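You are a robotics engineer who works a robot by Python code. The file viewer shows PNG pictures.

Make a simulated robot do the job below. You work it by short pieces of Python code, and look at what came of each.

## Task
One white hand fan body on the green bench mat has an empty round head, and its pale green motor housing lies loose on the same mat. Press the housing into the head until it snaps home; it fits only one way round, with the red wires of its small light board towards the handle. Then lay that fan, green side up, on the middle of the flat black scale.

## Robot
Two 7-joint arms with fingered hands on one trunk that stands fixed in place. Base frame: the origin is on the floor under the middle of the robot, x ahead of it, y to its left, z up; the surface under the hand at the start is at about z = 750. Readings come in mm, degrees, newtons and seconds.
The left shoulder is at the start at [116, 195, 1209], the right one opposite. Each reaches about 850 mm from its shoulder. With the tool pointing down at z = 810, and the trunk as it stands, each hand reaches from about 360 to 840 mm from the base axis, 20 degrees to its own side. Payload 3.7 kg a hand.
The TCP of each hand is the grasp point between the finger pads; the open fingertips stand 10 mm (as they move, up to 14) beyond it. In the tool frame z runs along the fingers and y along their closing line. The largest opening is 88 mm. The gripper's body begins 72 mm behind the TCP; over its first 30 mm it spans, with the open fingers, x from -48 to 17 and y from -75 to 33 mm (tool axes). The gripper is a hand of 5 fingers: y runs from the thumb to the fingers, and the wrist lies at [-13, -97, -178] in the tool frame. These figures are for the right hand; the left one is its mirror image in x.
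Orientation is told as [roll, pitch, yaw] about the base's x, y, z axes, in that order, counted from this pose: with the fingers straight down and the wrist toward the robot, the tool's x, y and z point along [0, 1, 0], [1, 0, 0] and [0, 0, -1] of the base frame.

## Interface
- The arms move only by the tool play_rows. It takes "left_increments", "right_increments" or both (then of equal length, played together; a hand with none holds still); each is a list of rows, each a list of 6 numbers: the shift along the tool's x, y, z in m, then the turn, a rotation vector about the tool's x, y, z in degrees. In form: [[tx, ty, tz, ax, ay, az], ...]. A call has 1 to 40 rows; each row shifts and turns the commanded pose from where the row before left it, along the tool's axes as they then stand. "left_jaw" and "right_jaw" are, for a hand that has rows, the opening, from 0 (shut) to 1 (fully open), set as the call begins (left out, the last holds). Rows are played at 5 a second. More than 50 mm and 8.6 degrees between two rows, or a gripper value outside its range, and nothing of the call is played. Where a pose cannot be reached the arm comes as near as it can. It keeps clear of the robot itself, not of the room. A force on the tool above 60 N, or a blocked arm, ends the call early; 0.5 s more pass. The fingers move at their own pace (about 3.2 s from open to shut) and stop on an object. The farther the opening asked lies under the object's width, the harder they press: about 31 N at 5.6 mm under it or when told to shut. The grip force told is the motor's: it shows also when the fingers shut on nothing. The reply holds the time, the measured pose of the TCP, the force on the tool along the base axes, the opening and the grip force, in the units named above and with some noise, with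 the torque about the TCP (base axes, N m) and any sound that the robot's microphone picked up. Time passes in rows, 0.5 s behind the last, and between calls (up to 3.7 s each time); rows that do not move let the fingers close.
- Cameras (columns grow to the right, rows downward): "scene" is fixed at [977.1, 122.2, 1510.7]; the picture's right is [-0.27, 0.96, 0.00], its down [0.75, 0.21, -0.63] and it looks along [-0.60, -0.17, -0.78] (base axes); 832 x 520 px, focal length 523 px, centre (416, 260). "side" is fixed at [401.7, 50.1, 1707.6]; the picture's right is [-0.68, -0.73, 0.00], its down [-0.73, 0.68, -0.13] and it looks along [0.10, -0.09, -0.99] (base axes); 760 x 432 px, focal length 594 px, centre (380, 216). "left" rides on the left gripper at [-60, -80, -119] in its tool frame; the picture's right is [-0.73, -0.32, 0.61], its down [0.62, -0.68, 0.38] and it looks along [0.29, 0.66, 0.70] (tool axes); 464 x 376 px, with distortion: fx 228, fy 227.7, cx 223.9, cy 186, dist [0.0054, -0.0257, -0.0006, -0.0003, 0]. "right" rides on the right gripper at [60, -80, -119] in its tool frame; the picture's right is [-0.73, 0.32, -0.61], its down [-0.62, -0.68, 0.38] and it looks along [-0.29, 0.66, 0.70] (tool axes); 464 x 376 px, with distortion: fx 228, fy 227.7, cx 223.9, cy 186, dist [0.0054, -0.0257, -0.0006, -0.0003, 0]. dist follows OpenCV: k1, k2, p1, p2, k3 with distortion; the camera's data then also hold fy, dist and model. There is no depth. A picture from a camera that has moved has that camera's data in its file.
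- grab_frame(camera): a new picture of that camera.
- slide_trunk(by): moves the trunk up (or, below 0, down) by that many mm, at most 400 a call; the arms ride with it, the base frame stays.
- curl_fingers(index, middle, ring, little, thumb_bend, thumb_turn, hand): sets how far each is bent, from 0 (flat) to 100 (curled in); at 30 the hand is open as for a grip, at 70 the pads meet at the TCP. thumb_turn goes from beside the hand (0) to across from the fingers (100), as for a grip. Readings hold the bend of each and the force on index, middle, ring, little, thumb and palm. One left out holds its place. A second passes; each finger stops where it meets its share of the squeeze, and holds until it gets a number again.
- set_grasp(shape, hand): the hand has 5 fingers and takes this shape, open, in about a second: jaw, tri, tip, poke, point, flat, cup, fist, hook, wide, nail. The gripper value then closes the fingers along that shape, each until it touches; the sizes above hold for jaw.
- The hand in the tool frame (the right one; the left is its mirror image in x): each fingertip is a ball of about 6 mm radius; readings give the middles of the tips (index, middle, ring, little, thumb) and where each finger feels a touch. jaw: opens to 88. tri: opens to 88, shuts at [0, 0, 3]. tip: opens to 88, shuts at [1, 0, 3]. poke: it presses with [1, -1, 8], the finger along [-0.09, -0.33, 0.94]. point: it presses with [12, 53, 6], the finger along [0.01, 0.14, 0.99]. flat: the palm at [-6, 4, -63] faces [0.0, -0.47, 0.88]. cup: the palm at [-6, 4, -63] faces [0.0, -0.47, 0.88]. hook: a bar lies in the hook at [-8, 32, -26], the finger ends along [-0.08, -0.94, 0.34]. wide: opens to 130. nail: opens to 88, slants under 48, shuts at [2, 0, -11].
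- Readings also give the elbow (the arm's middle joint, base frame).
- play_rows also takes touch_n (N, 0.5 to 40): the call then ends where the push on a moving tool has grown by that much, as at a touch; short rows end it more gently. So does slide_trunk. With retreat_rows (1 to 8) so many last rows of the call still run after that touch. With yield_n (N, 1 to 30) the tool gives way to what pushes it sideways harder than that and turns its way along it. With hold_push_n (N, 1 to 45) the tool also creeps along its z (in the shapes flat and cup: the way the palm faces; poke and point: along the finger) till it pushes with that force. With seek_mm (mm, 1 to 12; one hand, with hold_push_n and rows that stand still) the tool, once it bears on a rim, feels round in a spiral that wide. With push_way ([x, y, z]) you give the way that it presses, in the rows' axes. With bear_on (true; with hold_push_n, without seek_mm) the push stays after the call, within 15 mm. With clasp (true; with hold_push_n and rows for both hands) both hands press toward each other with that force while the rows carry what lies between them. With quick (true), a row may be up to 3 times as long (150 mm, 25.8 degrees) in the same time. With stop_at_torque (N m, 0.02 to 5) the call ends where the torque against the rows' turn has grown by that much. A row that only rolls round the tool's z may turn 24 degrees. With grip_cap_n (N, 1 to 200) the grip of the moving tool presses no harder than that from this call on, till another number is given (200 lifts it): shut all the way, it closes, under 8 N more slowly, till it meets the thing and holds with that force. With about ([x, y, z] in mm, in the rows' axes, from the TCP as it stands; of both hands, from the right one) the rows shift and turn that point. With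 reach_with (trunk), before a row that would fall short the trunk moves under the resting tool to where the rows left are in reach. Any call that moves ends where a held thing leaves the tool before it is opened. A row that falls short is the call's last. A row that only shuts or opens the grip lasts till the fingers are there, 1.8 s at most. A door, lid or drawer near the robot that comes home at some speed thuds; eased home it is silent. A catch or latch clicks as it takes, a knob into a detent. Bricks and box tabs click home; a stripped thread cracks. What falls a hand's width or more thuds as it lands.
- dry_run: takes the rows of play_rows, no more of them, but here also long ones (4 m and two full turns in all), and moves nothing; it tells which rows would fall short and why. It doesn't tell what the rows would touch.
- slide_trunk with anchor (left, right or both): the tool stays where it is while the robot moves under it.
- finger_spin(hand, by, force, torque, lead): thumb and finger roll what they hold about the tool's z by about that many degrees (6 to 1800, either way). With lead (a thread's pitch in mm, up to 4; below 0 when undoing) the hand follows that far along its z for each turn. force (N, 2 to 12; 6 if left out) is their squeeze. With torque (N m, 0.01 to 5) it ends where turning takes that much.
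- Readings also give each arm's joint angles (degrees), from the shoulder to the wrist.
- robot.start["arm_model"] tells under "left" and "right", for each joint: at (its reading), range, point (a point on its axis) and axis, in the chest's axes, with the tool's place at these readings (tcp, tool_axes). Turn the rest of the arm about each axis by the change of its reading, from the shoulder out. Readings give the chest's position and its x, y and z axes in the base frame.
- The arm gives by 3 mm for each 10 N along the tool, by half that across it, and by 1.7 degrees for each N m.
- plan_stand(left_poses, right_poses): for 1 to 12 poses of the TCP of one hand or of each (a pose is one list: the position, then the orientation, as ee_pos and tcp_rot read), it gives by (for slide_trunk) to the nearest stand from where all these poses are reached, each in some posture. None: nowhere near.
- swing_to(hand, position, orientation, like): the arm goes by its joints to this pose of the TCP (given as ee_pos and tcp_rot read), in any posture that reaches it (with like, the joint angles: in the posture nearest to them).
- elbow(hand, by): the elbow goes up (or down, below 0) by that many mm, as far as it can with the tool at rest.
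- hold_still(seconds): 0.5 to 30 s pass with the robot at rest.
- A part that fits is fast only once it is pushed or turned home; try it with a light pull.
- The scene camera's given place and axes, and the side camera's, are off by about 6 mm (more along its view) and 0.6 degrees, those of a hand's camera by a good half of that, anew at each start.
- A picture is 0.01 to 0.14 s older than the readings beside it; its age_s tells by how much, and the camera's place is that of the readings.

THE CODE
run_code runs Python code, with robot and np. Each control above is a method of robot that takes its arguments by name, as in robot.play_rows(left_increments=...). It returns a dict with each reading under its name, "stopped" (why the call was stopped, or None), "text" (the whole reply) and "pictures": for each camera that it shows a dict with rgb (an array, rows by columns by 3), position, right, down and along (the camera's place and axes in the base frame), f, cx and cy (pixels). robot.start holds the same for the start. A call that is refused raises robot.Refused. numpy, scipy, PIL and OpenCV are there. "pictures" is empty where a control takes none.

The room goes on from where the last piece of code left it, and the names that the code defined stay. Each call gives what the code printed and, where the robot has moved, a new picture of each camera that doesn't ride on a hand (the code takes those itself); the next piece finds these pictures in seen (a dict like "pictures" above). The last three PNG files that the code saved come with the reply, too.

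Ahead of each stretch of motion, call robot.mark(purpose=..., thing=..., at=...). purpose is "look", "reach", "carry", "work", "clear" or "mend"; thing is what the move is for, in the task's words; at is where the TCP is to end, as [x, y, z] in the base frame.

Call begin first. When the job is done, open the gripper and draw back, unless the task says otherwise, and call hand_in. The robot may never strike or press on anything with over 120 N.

Request:
begin()

```text
The code runs in /workdir/runs/start0.
time: 0.0
left_ee_pos: [540.0, 253.8, 1070.1]
left_tcp_rot: [-0.1, 0.0, 0.0]
left_contact_force: [-0.1, 0.1, 0.1]
left_moment: [-0.02, -0.04, -0.03]
left_opening: 87.4
left_grip_force: 0.1
left_shape: jaw
left_bend: [30.0, 30.0, 30.0, 30.0, 30.0, 97.0]
left_finger forces: [0.0, 0.0, 0.1, 0.0, 0.0, 0.0]
left_fingertips: [[-4.8, 49.1, 2.3], [8.6, 49.3, 2.9], [22.9, 50.0, -0.1], [36.9, 48.1, -16.6], [-0.7, -50.2, 0.7]]
left_joint angles: [48.3, 37.2, -7.5, 127.4, 40.6, -113.6, 29.4]
left_elbow: [293.1, 392.2, 1007.7]
right_ee_pos: [575.2, -181.5, 995.3]
right_tcp_rot: [0.0, 0.0, 0.0]
right_contact_force: [0.6, 0.1, 0.0]
right_moment: [0.0, -0.03, 0.0]
right_opening: 88.0
right_grip_force: 0.0
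right_shape: jaw
right_bend: [30.0, 30.0, 30.0, 30.0, 30.0, 97.0]
right_finger forces: [0.0, 0.0, 0.0, 0.0, 0.0, 0.1]
right_fingertips: [[4.9, 48.6, 1.7], [-9.4, 50.2, 2.7], [-23.1, 50.8, 0.0], [-35.7, 48.2, -16.5], [-0.1, -50.0, 1.1]]
right_joint angles: [64.6, 50.1, -50.4, 121.7, -138.0, 88.8, -124.5]
right_elbow: [308.8, -436.9, 1079.4]
trunk travel left (down, up): [-228.0, 187.0]
chest position: [96.8, 1.3, 1214.8]
chest axes: [[0.9753, -0.0002, -0.2208], [0.0002, 1.0, 0.0], [0.2208, 0.0, 0.9753]]
at 0 s; pictures: scene, side
```

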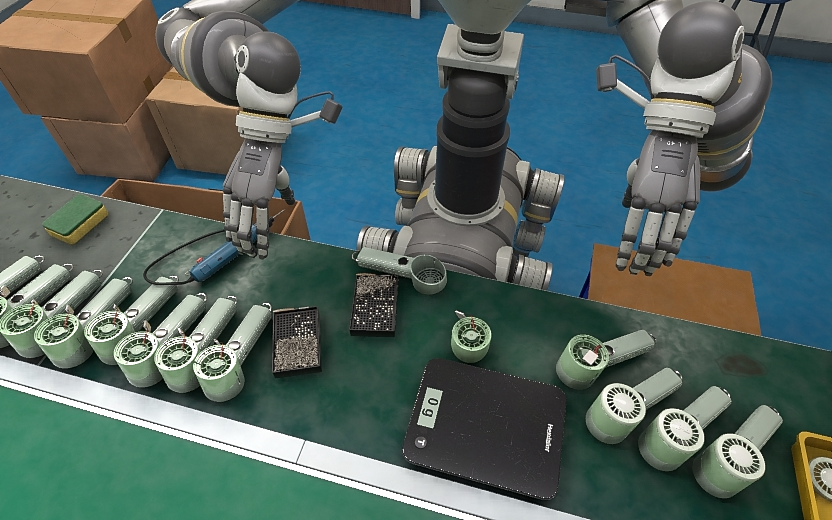

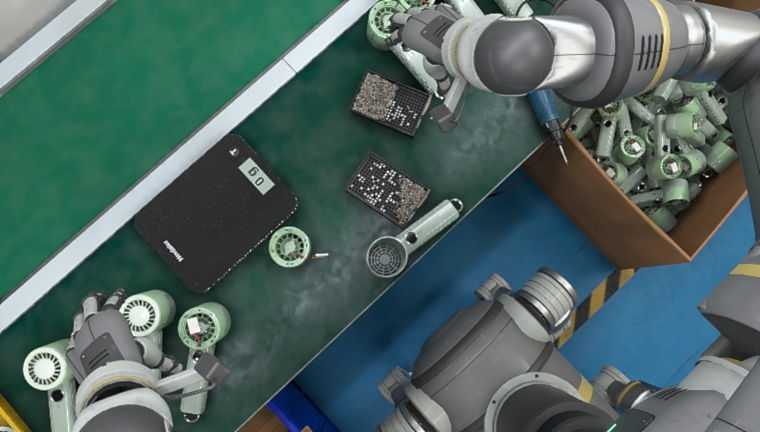

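```python
from PIL import Image
import cv2, json
print(robot.start.keys())
P = robot.start['pictures']
for k,v in P.items():
    print(k, {a:(b if a!='rgb' else b.shape) for a,b in v.items()})
def crop(rgb, box, s, name):
    im = Image.fromarray(rgb).crop(box)
    im = im.resize((int(im.width*s), int(im.height*s)), Image.LANCZOS)
    im.save(name)
crop(P['scene']['rgb'], (340,230,520,380), 6, 'a.png')
crop(P['side']['rgb'], (255,185,475,295), 6, 'b.png')
print(robot.start['arm_model'])
```

```text
dict_keys(['stopped', 'text', 'time', 'left_ee_pos', 'left_tcp_rot', 'left_contact_force', 'left_moment', 'left_opening', 'left_grip_force', 'left_shape', 'left_bend', 'left_finger forces', 'left_fingertips', 'left_joint angles', 'left_elbow', 'right_ee_pos', 'right_tcp_rot', 'right_contact_force', 'right_moment', 'right_opening', 'right_grip_force', 'right_shape', 'right_bend', 'right_finger forces', 'right_fingertips', 'right_joint angles', 'right_elbow', 'trunk travel left (down, up)', 'chest position', 'chest axes', 'pictures', 'arm_model'])
scene {'position': array([ 977.1,  122.2, 1510.7]), 'right': array([-0.2686,  0.9633,  0.    ]), 'down': array([ 0.7503,  0.2092, -0.6271]), 'along': array([-0.604 , -0.1684, -0.779 ]), 'f': 523.0, 'cx': 416.0, 'cy': 260.0, 'age_s': 0.025, 'rgb': (520, 832, 3)}
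right {'position': array([ 496.8, -122. , 1114.2]), 'right': array([ 0.3227, -0.7261,  0.6072]), 'down': array([-0.6818, -0.6233, -0.3829]), 'along': array([ 0.6565, -0.2904, -0.6962]), 'f': 228.0, 'cx': 223.9, 'cy': 186.0, 'fy': 227.7, 'dist': array([ 0.0054, -0.0257, -0.0006, -0.0003,  0.    ]), 'model': 'radial', 'age_s': 0.037, 'rgb': (376, 464, 3)}
left {'position': array([ 459.9,  196.5, 1189.5]), 'right': array([-0.3217, -0.726 , -0.6078]), 'down': array([-0.6804,  0.6237, -0.3848]), 'along': array([ 0.6585,  0.2897, -0.6946]), 'f': 228.0, 'cx': 223.9, 'cy': 186.0, 'fy': 227.7, 'dist': array([ 0.0054, -0.0257, -0.0006, -0.0003,  0.    ]), 'model': 'radial', 'age_s': 0.044, 'rgb': (376, 464, 3)}
side {'position': array([ 401.7,   50.1, 1707.6]), 'right': array([-0.6817, -0.7316,  0.    ]), 'down': array([-0.7251,  0.6756, -0.133 ]), 'along': array([ 0.0973, -0.0906, -0.9911]), 'f': 593.5, 'cx': 380.0, 'cy': 216.0, 'age_s': 0.035, 'rgb': (432, 760, 3)}
{'left': {'at': [48.28, 37.24, -7.5, 127.4, 40.63, -113.61, 29.42], 'range': [[-66.0, 170.0], [-23.0, 147.0], [-147.0, 147.0], [2.0, 144.0], [-164.0, 164.0], [-115.0, 115.0], [-172.0, 172.0]], 'point': [[20.0, 125.0, 0.0], [20.0, 195.0, 0.0], [79.3, 255.4, -52.9], [239.3, 393.3, -155.7], [287.2, 361.6, -70.4], [331.1, 267.5, 110.9], [373.1, 267.5, 75.3]], 'axis': [[0.0, -1.0, 0.0], [0.6654, 0.0, 0.7465], [-0.5943, -0.6052, 0.5298], [0.3611, -0.7893, -0.4966], [-0.2099, 0.4501, -0.868], [-0.3176, -0.871, -0.3749], [-0.7632, 0.0002, 0.6461]], 'slides': [False, False, False, False, False, False, False], 'tcp': [464.8, 254.9, -41.2], 'tool_axes': [[0.0003, 1.0, 0.0], [0.9753, -0.0002, 0.2207], [0.2207, -0.0001, -0.9753]]}, 'right': {'at': [64.56, 50.07, -50.41, 121.71, -137.96, 88.79, -124.5], 'range': [[-66.0, 170.0], [-23.0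, 147.0], [-147.0, 147.0], [2.0, 144.0], [-164.0, 164.0], [-115.0, 115.0], [-172.0, 172.0]], 'point': [[20.0, -125.0, 0.0], [20.0, -195.0, 0.0], [77.9, -271.6, -27.5], [237.1, -435.4, -82.1], [302.2, -366.1, -42.9], [382.1, -194.1, 44.6], [424.0, -194.1, 9.0]], 'axis': [[0.0, -1.0, 0.0], [-0.4295, 0.0, -0.9031], [0.5797, -0.7668, -0.2757], [-0.1104, -0.4091, 0.9058], [0.3822, 0.8238, 0.4187], [-0.5323, 0.5666, -0.629], [0.7632, -0.0001, -0.6461]], 'slides': [False, False, False, False, False, False, False], 'tcp': [515.8, -181.5, -107.5], 'tool_axes': [[0.0003, 1.0, 0.0001], [0.9753, -0.0003, 0.2207], [0.2207, 0.0001, -0.9753]]}}
at 0 s; pictures: a.png, b.png
```

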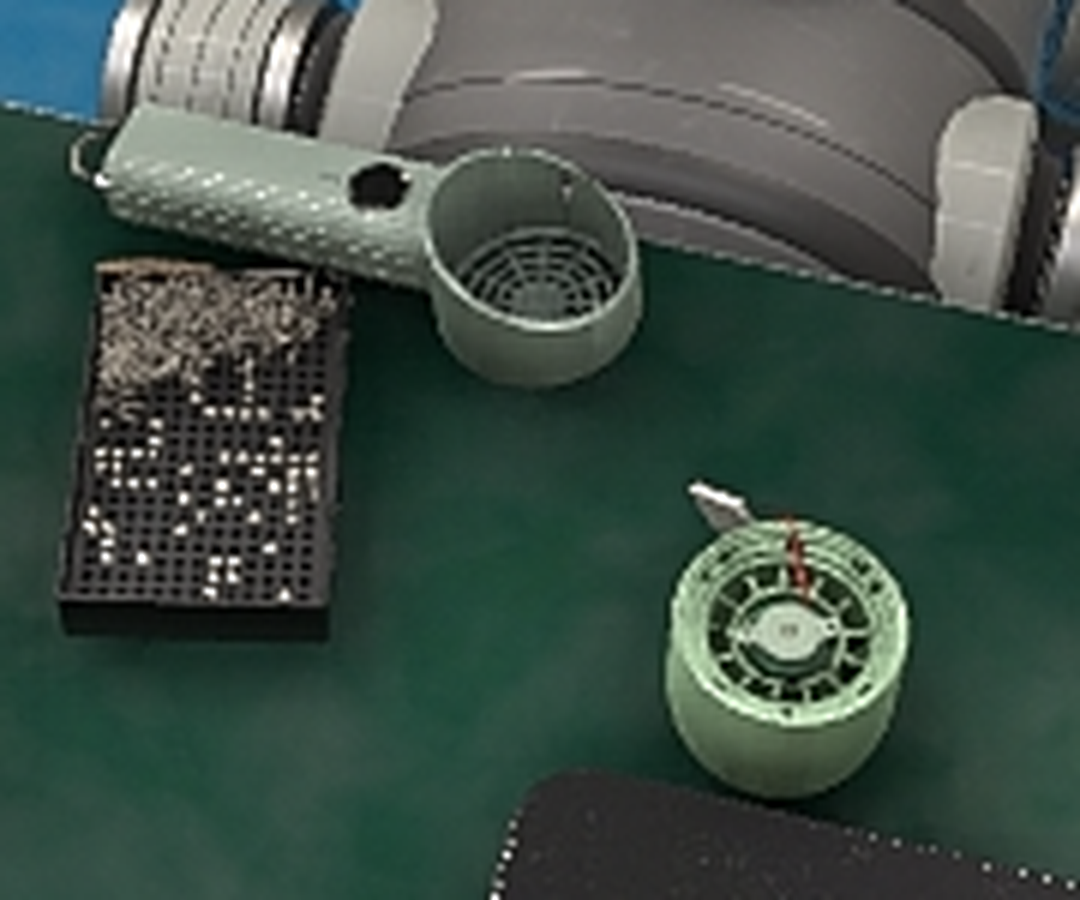

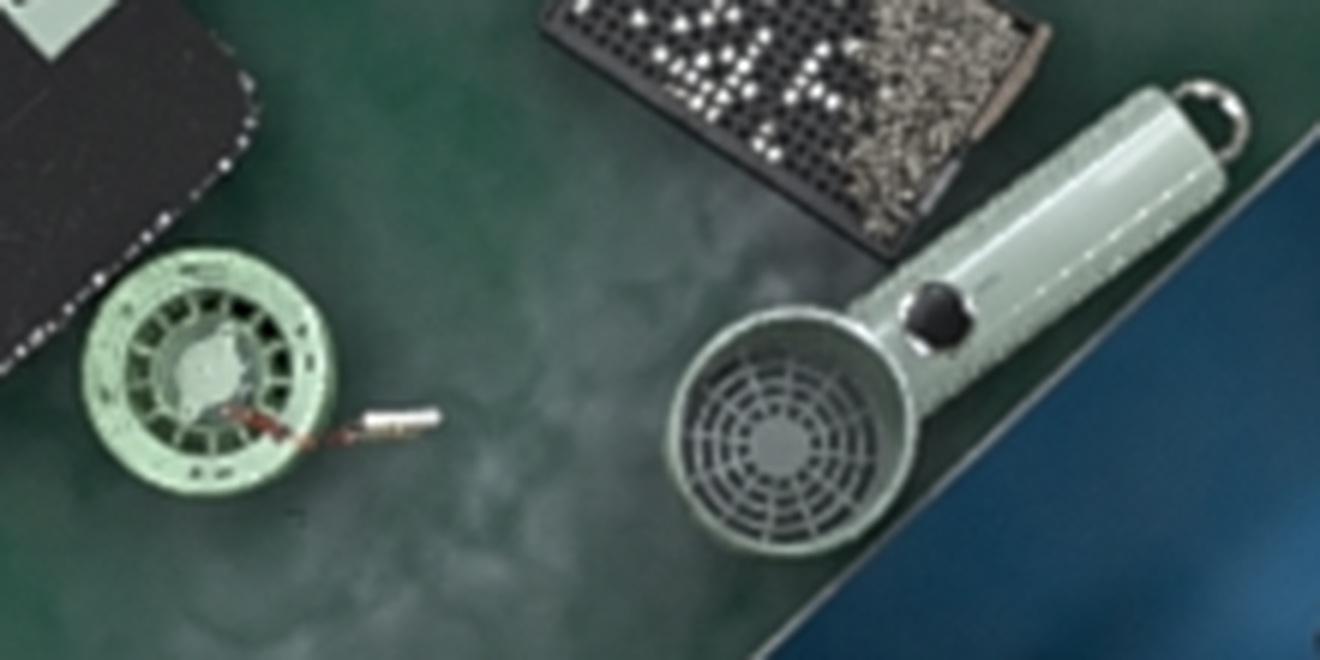

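```python
crop(P['scene']['rgb'], (90,270,290,410), 6, 'a.png')
crop(P['scene']['rgb'], (540,315,700,455), 6, 'b.png')
im = np.hstack([P['left']['rgb'],P['right']['rgb']])
Image.fromarray(im).resize((im.shape[1]*2,im.shape[0]*2),Image.LANCZOS).save('c.png')
```

```text
at 0 s; pictures: a.png, b.png, c.png
```

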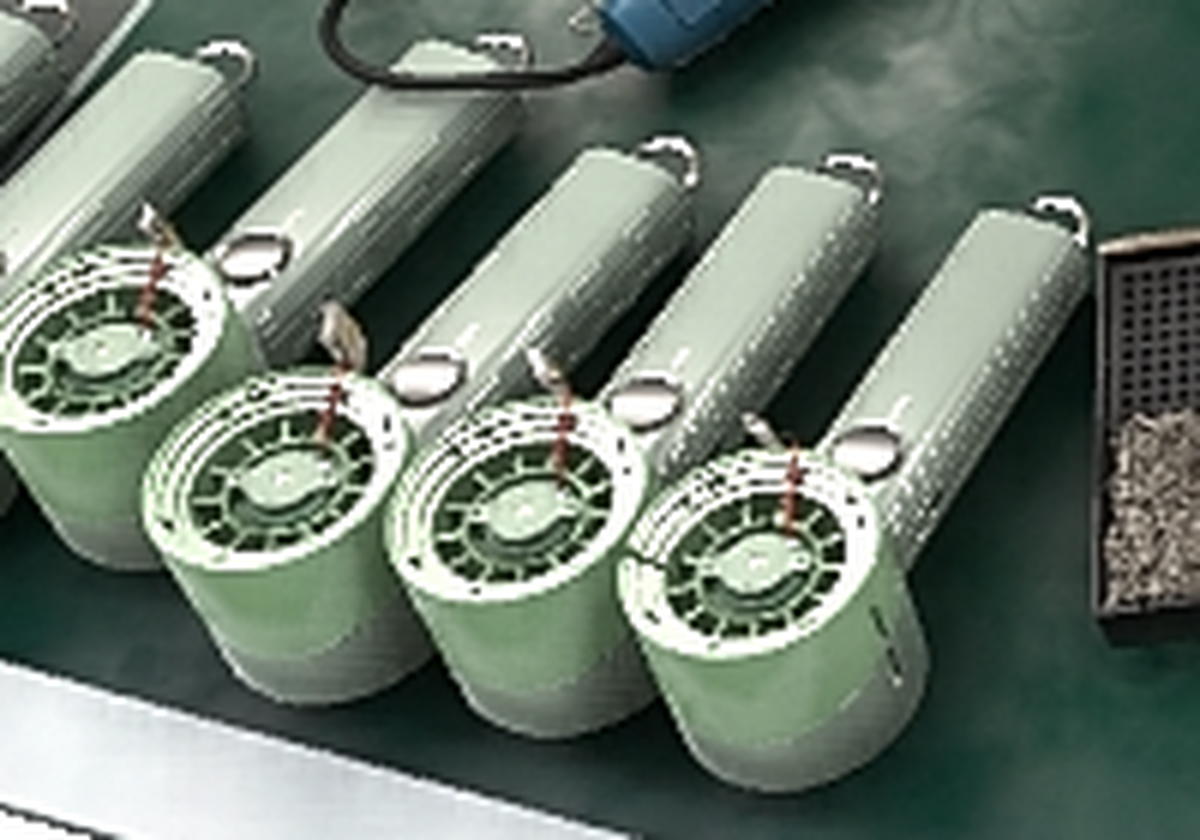

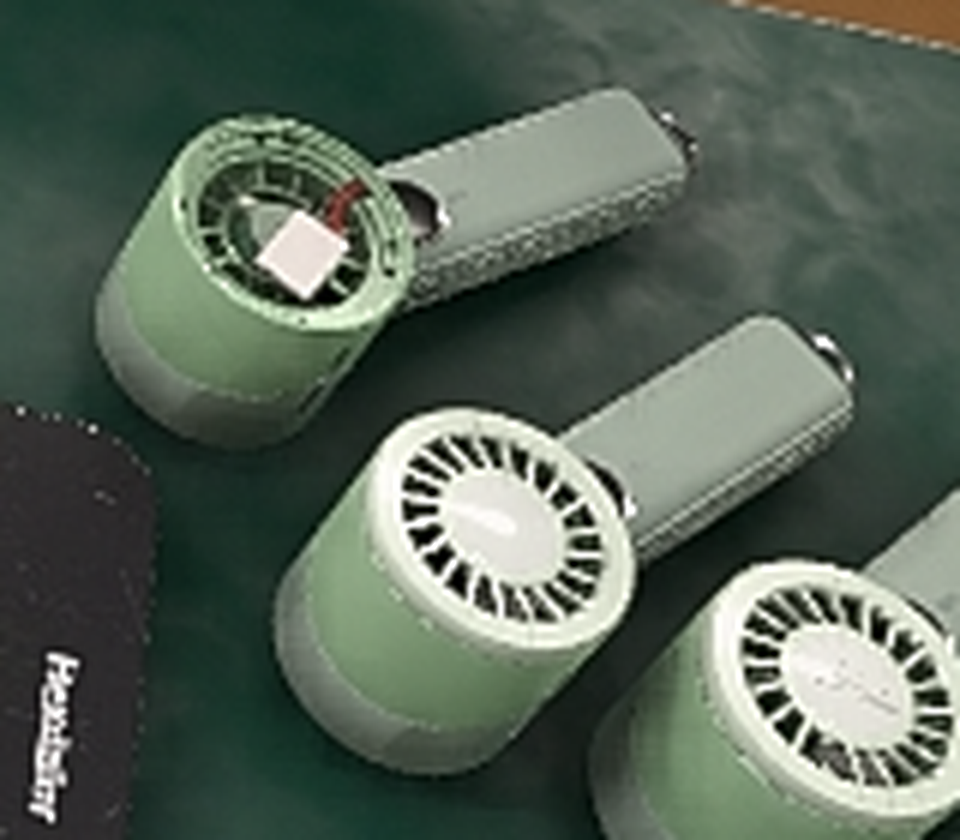

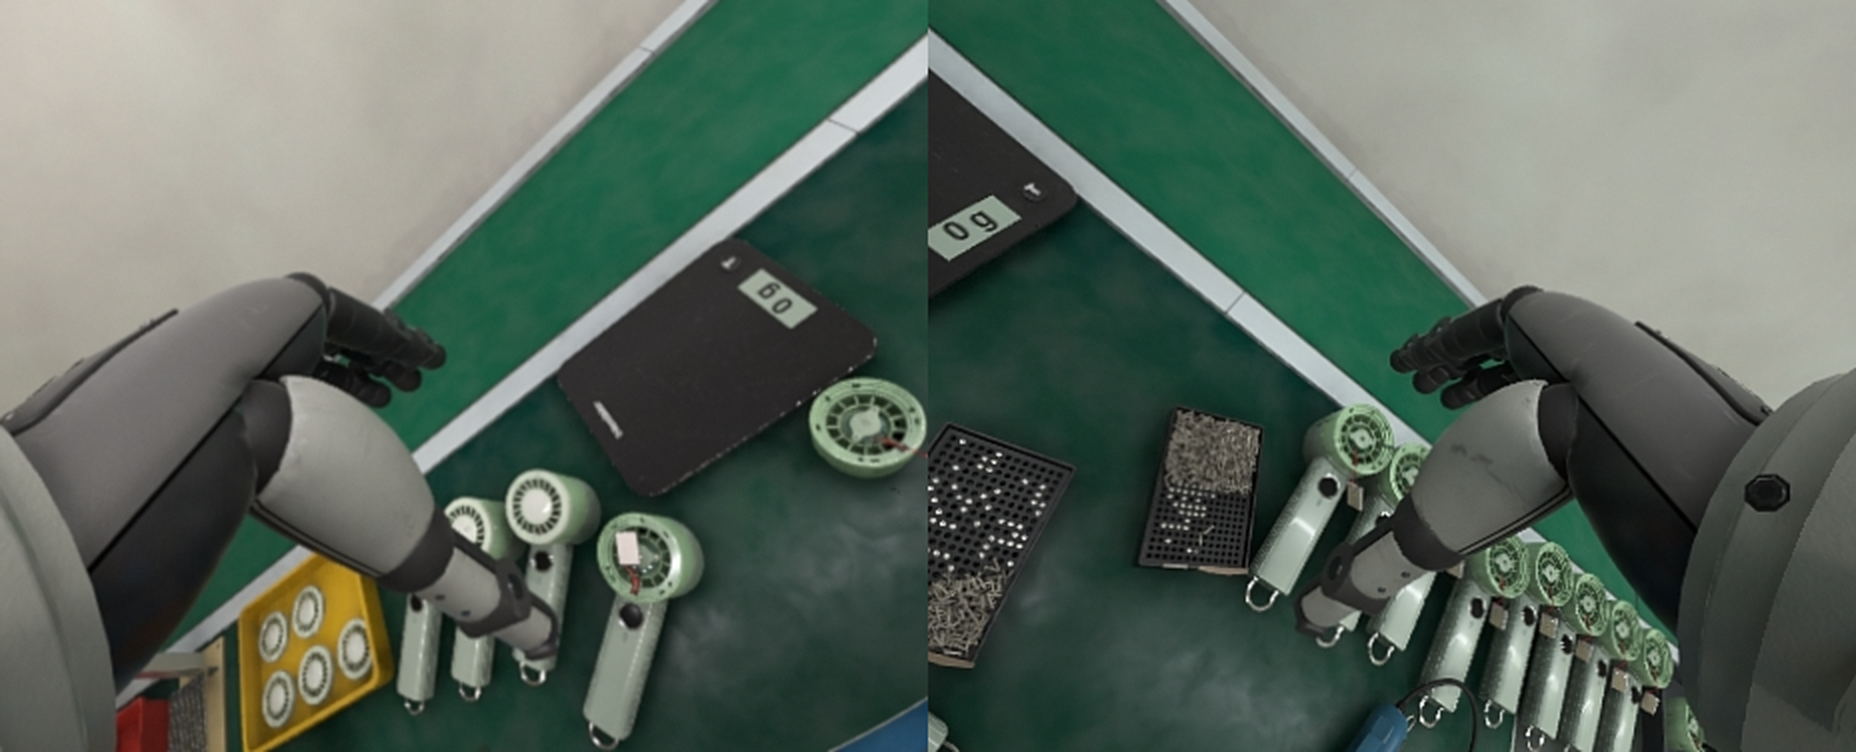

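```python
def avg(cam,n=8):
    fr=[robot.grab_frame(camera=cam)['pictures'][cam] for _ in range(n)]
    d=dict(fr[-1]); d['rgb']=np.clip(np.mean([f['rgb'].astype(float) for f in fr],0),0,255).astype(np.uint8)
    for k in ('position','right','down','along'):
        d[k]=np.mean([f[k] for f in fr],0)
    return d
r=robot.grab_frame(camera='scene'); print(r['text'])
def ray(c,u,v):
    if 'dist' in c:
        K=np.array([[c['f'],0,c['cx']],[0,c['fy'],c['cy']],[0,0,1]])
        x,y=cv2.undistortPoints(np.array([[[u,v]]],float),K,np.array(c['dist']))[0,0]
    else:
        x=(u-c['cx'])/c['f']; y=(v-c['cy'])/c['f']
    d=c['along']+x*c['right']+y*c['down']
    return d/np.linalg.norm(d)
def onz(c,u,v,z):
    d=ray(c,u,v); return c['position']+d*(z-c['position'][2])/d[2]
def proj(c,p):
    p=np.atleast_2d(p)-c['position']
    x=p@c['right']/(p@c['along']); y=p@c['down']/(p@c['along'])
    if 'dist' in c:
        k1,k2,p1,p2,k3=c['dist']; r2=x*x+y*y; g=1+k1*r2+k2*r2*r2+k3*r2**3
        x,y=x*g+2*p1*x*y+p2*(r2+2*x*x), y*g+p1*(r2+2*y*y)+2*p2*x*y
    return np.stack([c['cx']+c['f']*x, c['cy']+c.get('fy',c['f'])*y],1)
def tri(obs):
    A=np.zeros((3,3)); b=np.zeros(3)
    for c,u,v in obs:
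        d=ray(c,u,v); M=np.eye(3)-np.outer(d,d); A+=M; b+=M@c['position']
    p=np.linalg.solve(A,b)
    return p,[np.round(proj(c,p)[0]-[u,v],1) for c,u,v in obs]
S,D,L,R=P['scene'],P['side'],P['left'],P['right']
print('housing top',tri([(S,340+789/6,230+622/6),(D,255+207/6,185+371/6)]))
print('housing top',tri([(S,340+789/6,230+622/6),(D,255+207/6,185+371/6),(L,868/2,422/2)]))
print('head rim',tri([(S,340+531/6,230+240/6),(D,255+793/6,185+431/6)]))
print('head floor',tri([(S,340+541/6,230+296/6),(D,255+779/6,185+446/6)]))
print('button',tri([(S,340+380/6,230+186/6),(D,255+937/6,185+317/6)]))
print('T',tri([(S,420.5,442),(D,235,152.5),(L,729/2,263/2),(R,(1032-928)/2,190/2)]))
```

```text
taken
housing top (array([549.65149754,  96.53698319, 807.97435895]), [array([2.7, 0.3]), array([ 1.8, -2. ])])
housing top (array([546.6952582 ,  97.99000428, 800.61585203]), [array([3.6, 1.4]), array([3.1, 0.4]), array([ 0.1, -3.3])])
head rim (array([438.00452146,  -1.85081768, 795.87583422]), [array([2.1, 0.3]), array([ 1.5, -1.9])])
head floor (array([438.62921299,   2.02785028, 771.10460227]), [array([2.2, 0.3]), array([ 1.5, -1.9])])
button (array([434.06199401, -48.36906959, 800.32686974]), [array([2.1, 0.4]), array([ 1.4, -1.9])])
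T (array([726.9955007 ,  60.11289771, 772.27609703]), [array([0.7, 4.3]), array([ 3. , -1.4]), array([ 1.6, -2.2]), array([-6.2, -2.5])])
at 0 s; pictures: none, as the robot has not moved
```

```python
S,D,L,R=[avg(c,10) for c in ('scene','side','left','right')]
from PIL import ImageDraw
def gcrop(c,box,s,name=None,step=10,pts=None,gamma=1.0,resample=Image.BICUBIC):
    rgb=c['rgb'] if isinstance(c,dict) else c
    if gamma!=1: rgb=(255*(rgb/255.)**gamma).astype(np.uint8)
    im=Image.fromarray(rgb).crop(box); im=im.resize((im.width*s,im.height*s),resample)
    d=ImageDraw.Draw(im)
    # pixel index coordinates: centre of pixel i at i
    for x in range((box[0]//step+1)*step,box[2],step):
        X=(x-box[0]+.5)*s; d.line([(X,0),(X,8)],fill=(255,255,0)); d.text((X+2,8),str(x),fill=(255,255,0))
        for y in range((box[1]//step+1)*step,box[3],step):
            Y=(y-box[1]+.5)*s; d.point([(X,Y),(X+1,Y),(X,Y+1),(X-1,Y),(X,Y-1)],fill=(255,255,0))
    for y in range((box[1]//step+1)*step,box[3],step):
        Y=(y-box[1]+.5)*s; d.line([(0,Y),(8,Y)],fill=(255,255,0)); d.text((10,Y-4),str(y),fill=(255,255,0))
    if pts is not None:
        for ps,col in pts:
            for u,v in ps:
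                X=(u-box[0]+.5)*s;Y=(v-box[1]+.5)*s; d.ellipse([X-1,Y-1,X+1,Y+1],fill=col)
    if name: im.save(name)
    return im
gcrop(S,(260,230,600,510),4,'a.png',20,gamma=.8)
gcrop(D,(120,50,480,340),4,'b.png',20,gamma=.8)
a=gcrop(L,(240,100,464,376),4,None,20,gamma=.7); b=gcrop(R,(0,60,240,336),4,None,20,gamma=.7)
Image.fromarray(np.hstack([np.array(a),np.array(b)])).save('c.png')
```

```text
at 0 s; pictures: a.png, b.png, c.png
```

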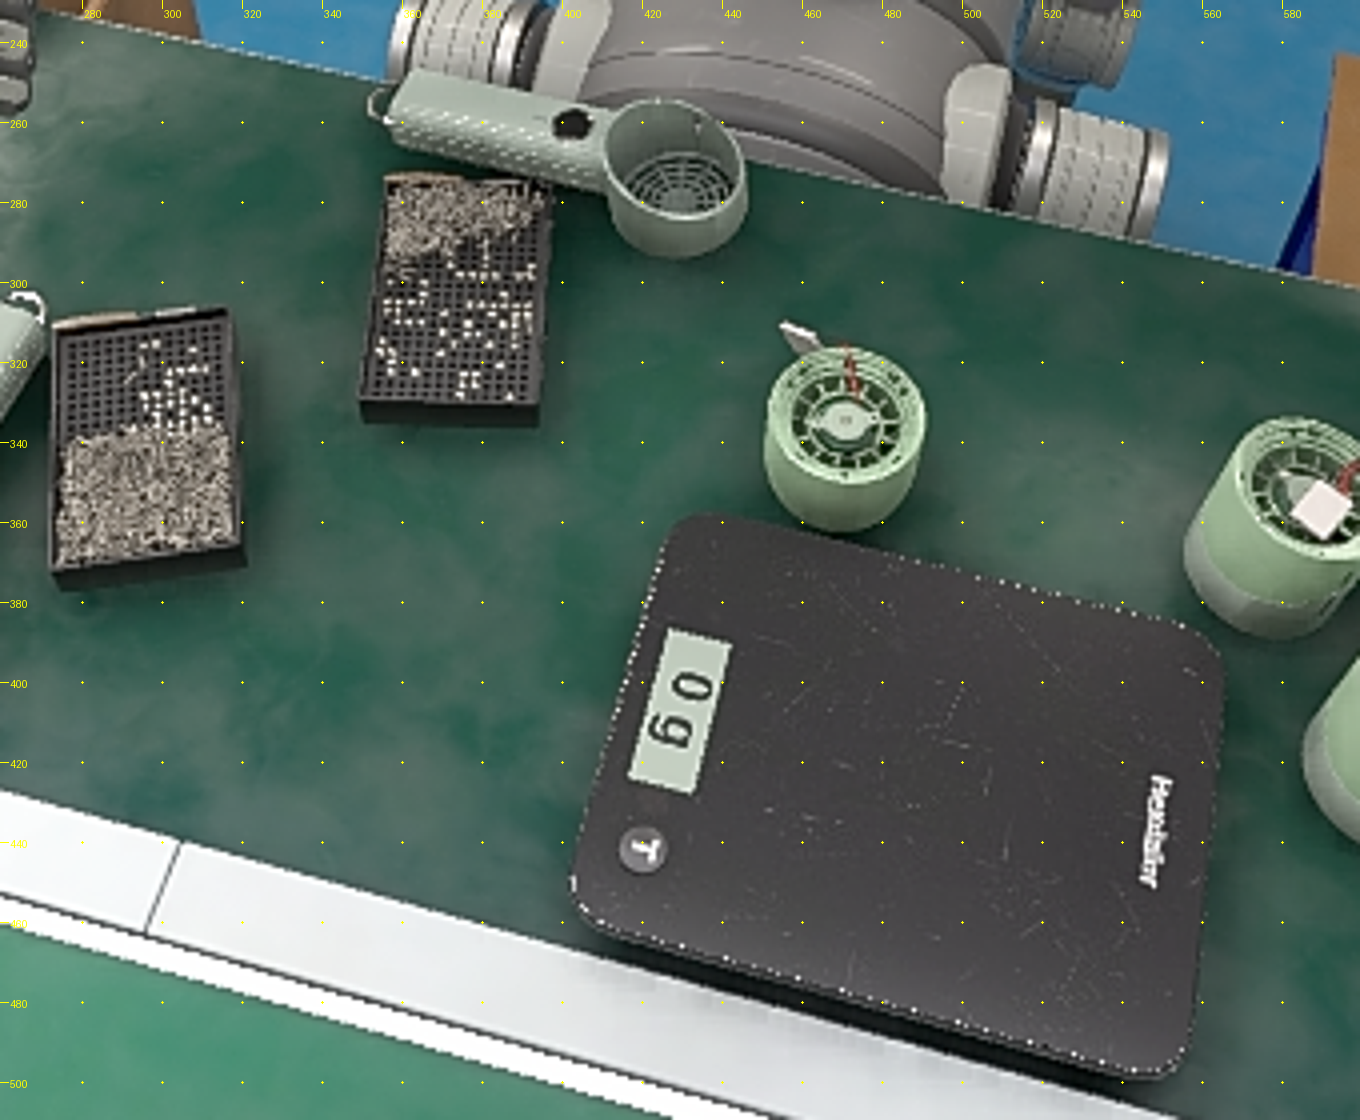

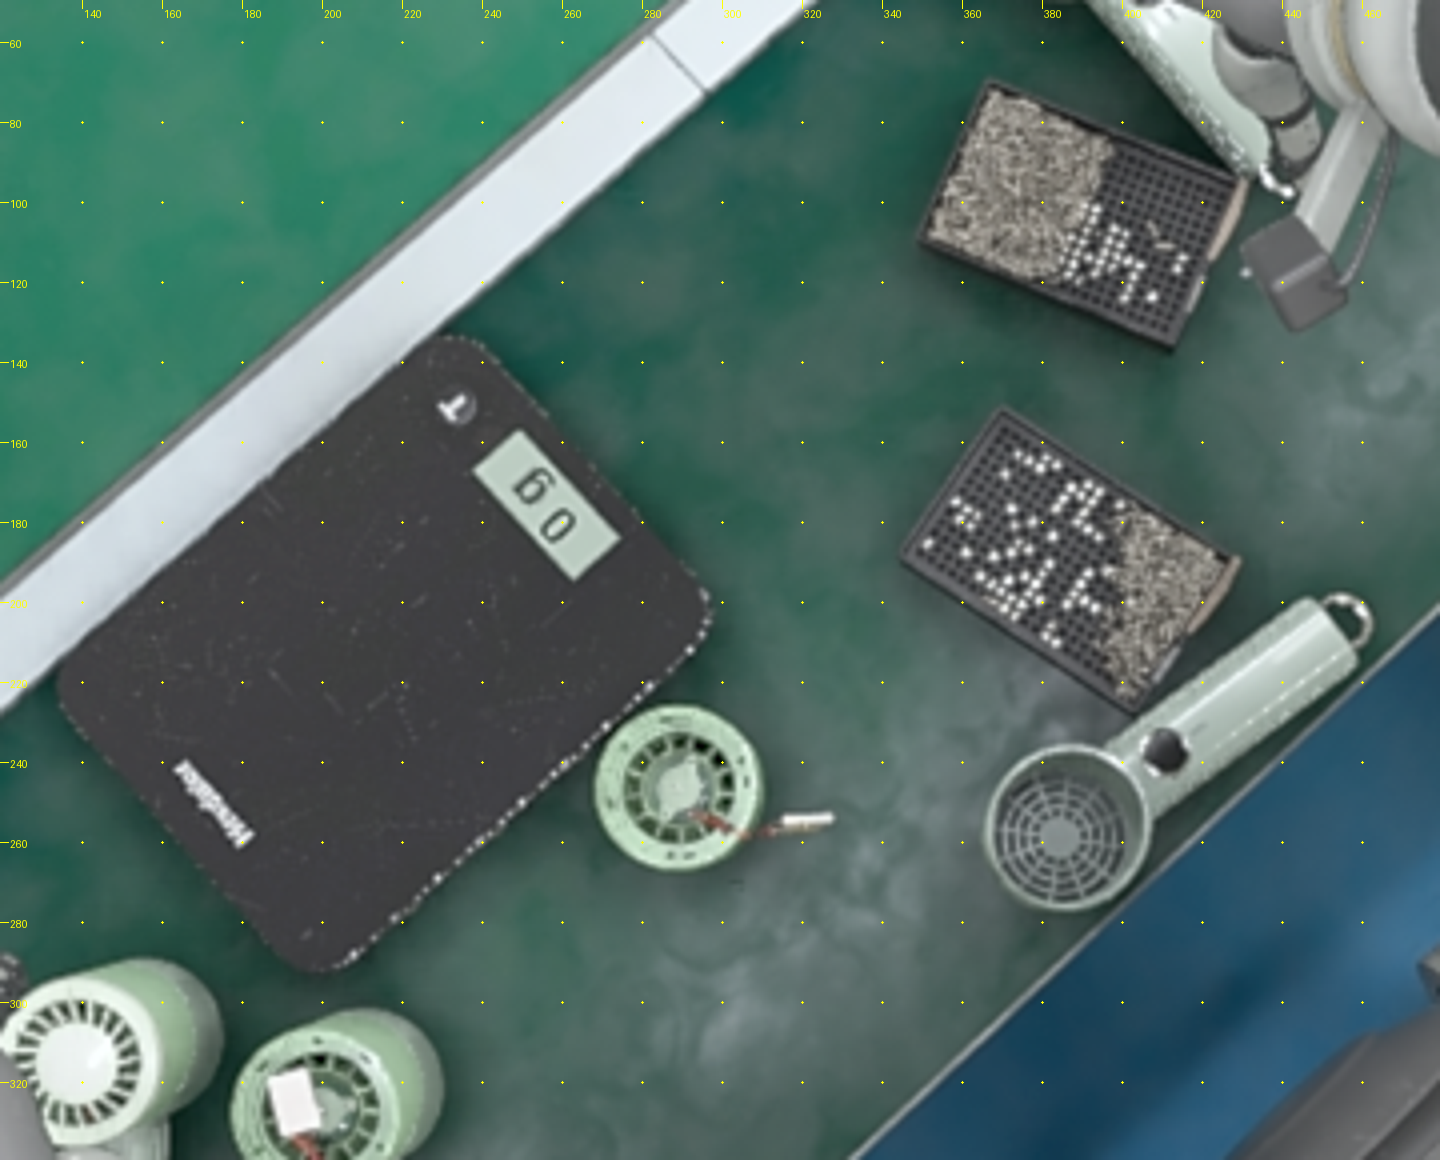

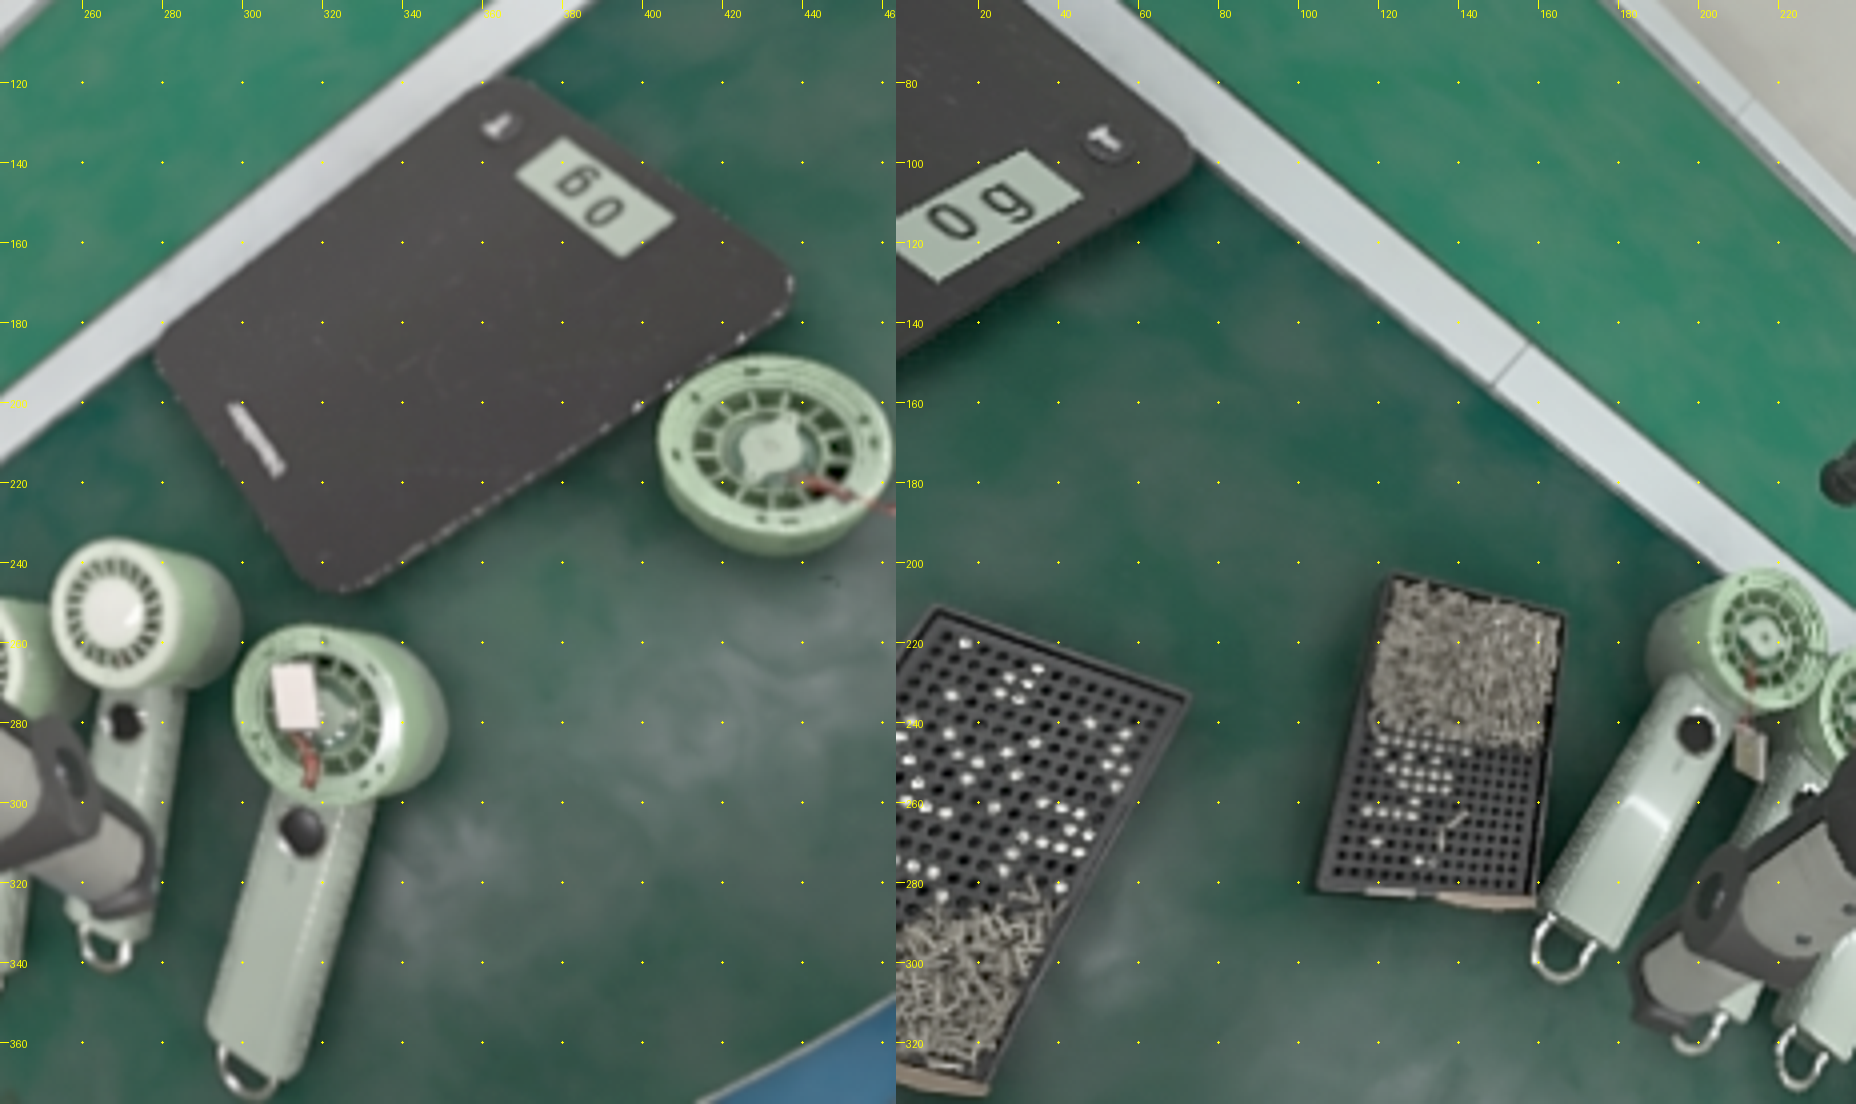

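```python
from scipy.optimize import least_squares
from scipy.spatial.transform import Rotation as Rot
def s_(X,Y): return (260+X/4-.5,230+Y/4-.5)
def d_(X,Y): return (120+X/4-.5,50+Y/4-.5)
def l_(X,Y): return (240+X/4-.5,100+Y/4-.5)
def r_(X,Y): return ((X-896)/4-.5,60+Y/4-.5)
OBS={
'dA':dict(S=s_(669,628),D=d_(621,538),L=l_(676,217),R=r_(938,282)),
'dB':dict(S=s_(732,645),D=d_(574,580),L=l_(622,258)),
'dC':dict(S=s_(693,795),D=d_(473,470),L=l_(515,174),R=r_(1027,150)),
'dD':dict(S=s_(628,777),D=d_(520,430),L=l_(564,136),R=r_(1083,196)),
'seam1':dict(S=s_(182,842),D=d_(707,93),R=r_(1492,386),L=(428,65.5)),
'seam2':dict(S=s_(146,932),D=d_(651,34),R=r_(1529,344),L=(413.5,59)),
't1a':dict(S=s_(539,404),D=d_(900,555),R=r_(936,606)),
't1b':dict(S=s_(361,401),D=d_(1003,406),R=r_(1192,695)),
't2a':dict(S=s_(243,543),D=d_(918,238),R=r_(1390,570)),
't2b':dict(S=s_(52,570),D=d_(988,79),R=r_(1567,614)),
't2c':dict(S=s_(229,309),D=d_(1172,348),R=r_(1316,890)),
'hub':dict(S=s_(846,421),D=d_(681,787),L=l_(771,445)),
'board':dict(S=s_(1323,510),D=d_(294,1102),L=l_(295,697)),
'button':dict(S=s_(572,124),D=d_(1165,750)),
'floor':dict(S=s_(681,198),D=d_(1059,837)),
'cap':dict(S=(540+503/6-.5,315+527/6-.5),D=d_(80,1064),L=l_(115,614)),
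'hub2':dict(S=(90+757/6-.5,270+562/6-.5),R=r_(1762,637)),
}
VIEWS=dict(S=(S,'scene'),D=(D,'side'),L=(L,'left'),R=(R,'right'))
def corr(c,e):
    B=np.stack([c['right'],c['down'],c['along']],1)
    U,_,Vt=np.linalg.svd(B); B=U@Vt
    B2=B@Rot.from_rotvec(np.radians(e[3:6])).as_matrix()
    d=dict(c); d['position']=c['position']+B@e[:3]; d['right'],d['down'],d['along']=B2.T
    return d
CN=['scene','side','left','right']
SIG=dict(scene=[4,4,7,.4,.4,.4],side=[4,4,7,.4,.4,.4],left=[2,2,3,.25,.25,.25],right=[2,2,3,.25,.25,.25])
def BA(extra=None):
    names=list(OBS)
    x0=np.concatenate([np.zeros(24)]+[tri([(VIEWS[k][0],*uv) for k,uv in OBS[n].items()])[0] for n in names])
    def f(x):
        E={n:x[6*i:6*i+6] for i,n in enumerate(CN)}
        C={k:corr(v[0],E[v[1]]) for k,v in VIEWS.items()}
        pts={n:x[24+3*i:27+3*i] for i,n in enumerate(names)}
        res=[E[n]/SIG[n] for n in CN]
        for n in names:
            for k,uv in OBS[n].items(): res.append((proj(C[k],pts[n])[0]-uv)/.4)
        res.append(np.array([pts[a][2]-pts['dA'][2] for a in('dB','dC','dD')])/.2)
        res.append(np.array([pts[a][2]-pts['t1a'][2] for a in('t1b','t2a','t2b','t2c')])/.5)
        if extra: res.append(extra(pts,C))
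        return np.concatenate(res)
    s=least_squares(f,x0,loss='soft_l1')
    cov=np.linalg.inv(s.jac.T@s.jac); sd=np.sqrt(np.diag(cov))
    E={n:s.x[6*i:6*i+6] for i,n in enumerate(CN)}
    C={k:corr(v[0],E[v[1]]) for k,v in VIEWS.items()}
    pts={n:s.x[24+3*i:27+3*i] for i,n in enumerate(names)}
    for n in CN: print(n,E[n].round(2))
    for i,n in enumerate(names): print(n,pts[n].round(1),sd[24+3*i:27+3*i].round(1),{k:(proj(C[k],pts[n])[0]-uv).round(1).tolist() for k,uv in OBS[n].items()})
    return E,C,pts
E,C,PT=BA()
```

```text
scene [  0.26   2.96 -10.72  -0.09   0.31   0.26]
side [ 1.42  0.76 -1.86 -0.04  0.25 -0.08]
left [ 1.37 -1.52  0.78 -0.08  0.01 -0.06]
right [ -1.28  -0.25 -10.81  -0.    -0.27   0.  ]
dA [642.5  50.  769.4] [3.3 2.2 5.3] {'S': [0.1, 0.1], 'D': [-0.2, -0.0], 'L': [0.1, -0.0], 'R': [-0.0, 0.1]}
dB [642.2  74.9 769.4] [3.3 2.2 5.3] {'S': [0.1, -0.3], 'D': [0.1, -0.0], 'L': [-0.2, -0.3]}
dC [703.5  74.6 769.4] [3.8 2.2 5.3] {'S': [-0.1, 0.1], 'D': [0.3, -0.1], 'L': [-0.1, -0.1], 'R': [-0.3, -0.1]}
dD [703.1  50.2 769.5] [3.8 2.2 5.3] {'S': [0.1, 0.1], 'D': [0.1, 0.0], 'L': [-0.0, 0.4], 'R': [0.2, 0.0]}
seam1 [ 763.9 -102.4  755.3] [4.3 2.6 5.6] {'S': [0.1, -0.0], 'D': [-0.3, -0.4], 'R': [-0.1, 0.0], 'L': [0.3, 0.1]}
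seam2 [ 797.6 -102.1  756.6] [4.6 2.7 5.6] {'S': [-0.1, -0.1], 'D': [0.1, 0.0], 'R': [-0.0, 0.0], 'L': [-0.3, 0.0]}
t1a [560.6 -27.5 769.9] [2.9 2.2 5.4] {'S': [-0.5, -0.0], 'D': [0.0, 0.1], 'R': [-0.1, -0.2]}
t1b [578.  -98.7 769.9] [3.  2.5 5.5] {'S': [-0.2, -0.2], 'D': [-0.6, 0.1], 'R': [0.0, 0.1]}
t2a [ 652.5 -121.2  770.2] [3.5 2.7 5.5] {'S': [-0.3, 0.3], 'D': [-0.2, 0.3], 'R': [-0.0, 0.3]}
t2b [ 682.8 -188.6  770.1] [3.8 3.1 5.5] {'S': [-0.1, 0.2], 'D': [0.0, 0.2], 'R': [0.0, 0.1]}
t2c [ 548.4 -167.6  769.6] [3.  3.  5.5] {'S': [0.6, -0.7], 'D': [0.6, -0.4], 'R': [0.0, -0.7]}
hub [547.7  98.2 790.7] [2.8 2.2 5.3] {'S': [0.0, 0.1], 'D': [-0.2, 0.1], 'L': [0.2, -0.1]}
board [553.6 279.2 816.1] [2.8 3.1 5. ] {'S': [0.2, 0.0], 'D': [0.1, 0.1], 'L': [0.0, -0.2]}
button [430.4 -49.4 790.9] [2.5 2.4 5.8] {'S': [0.1, 0.0], 'D': [0.0, -0.1]}
floor [434.8   2.3 759.9] [2.5 2.3 6.1] {'S': [0.0, 0.0], 'D': [0.0, -0.0]}
cap [617.1 326.6 821.6] [3.2 3.5 4.9] {'S': [-0.1, -0.0], 'D': [-0.1, -0.0], 'L': [-0.0, 0.1]}
hub2 [ 708.  -259.1  811. ] [3.9 3.6 5.1] {'S': [0.3, 0.1], 'R': [0.4, 0.1]}
at 0 s; pictures: none, as the robot has not moved
```

```python
def circ(c,r,n=72):
    t=np.linspace(0,2*np.pi,n,endpoint=False)
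    return np.array(c)+np.stack([r*np.cos(t),r*np.sin(t),0*t],1)
def cat(ims,name):
    h=max(i.height for i in ims); W=sum(i.width for i in ims)
    o=Image.new('RGB',(W,h)); x=0
    for i in ims: o.paste(i,(x,0)); x+=i.width
    o.save(name)
cat([gcrop(S,(442,302,502,370),13,step=10),gcrop(D,(262,215,334,283),13,step=10)],'a.png')
cat([gcrop(S,(395,242,455,302),14,step=10),gcrop(D,(358,222,422,284),14,step=10)],'b.png')
cat([gcrop(R,(150,190,250,320),8,step=10),gcrop(L,(394,178,464,248),13,step=10)],'c.png')
```

```text
at 0 s; pictures: a.png, b.png, c.png
```

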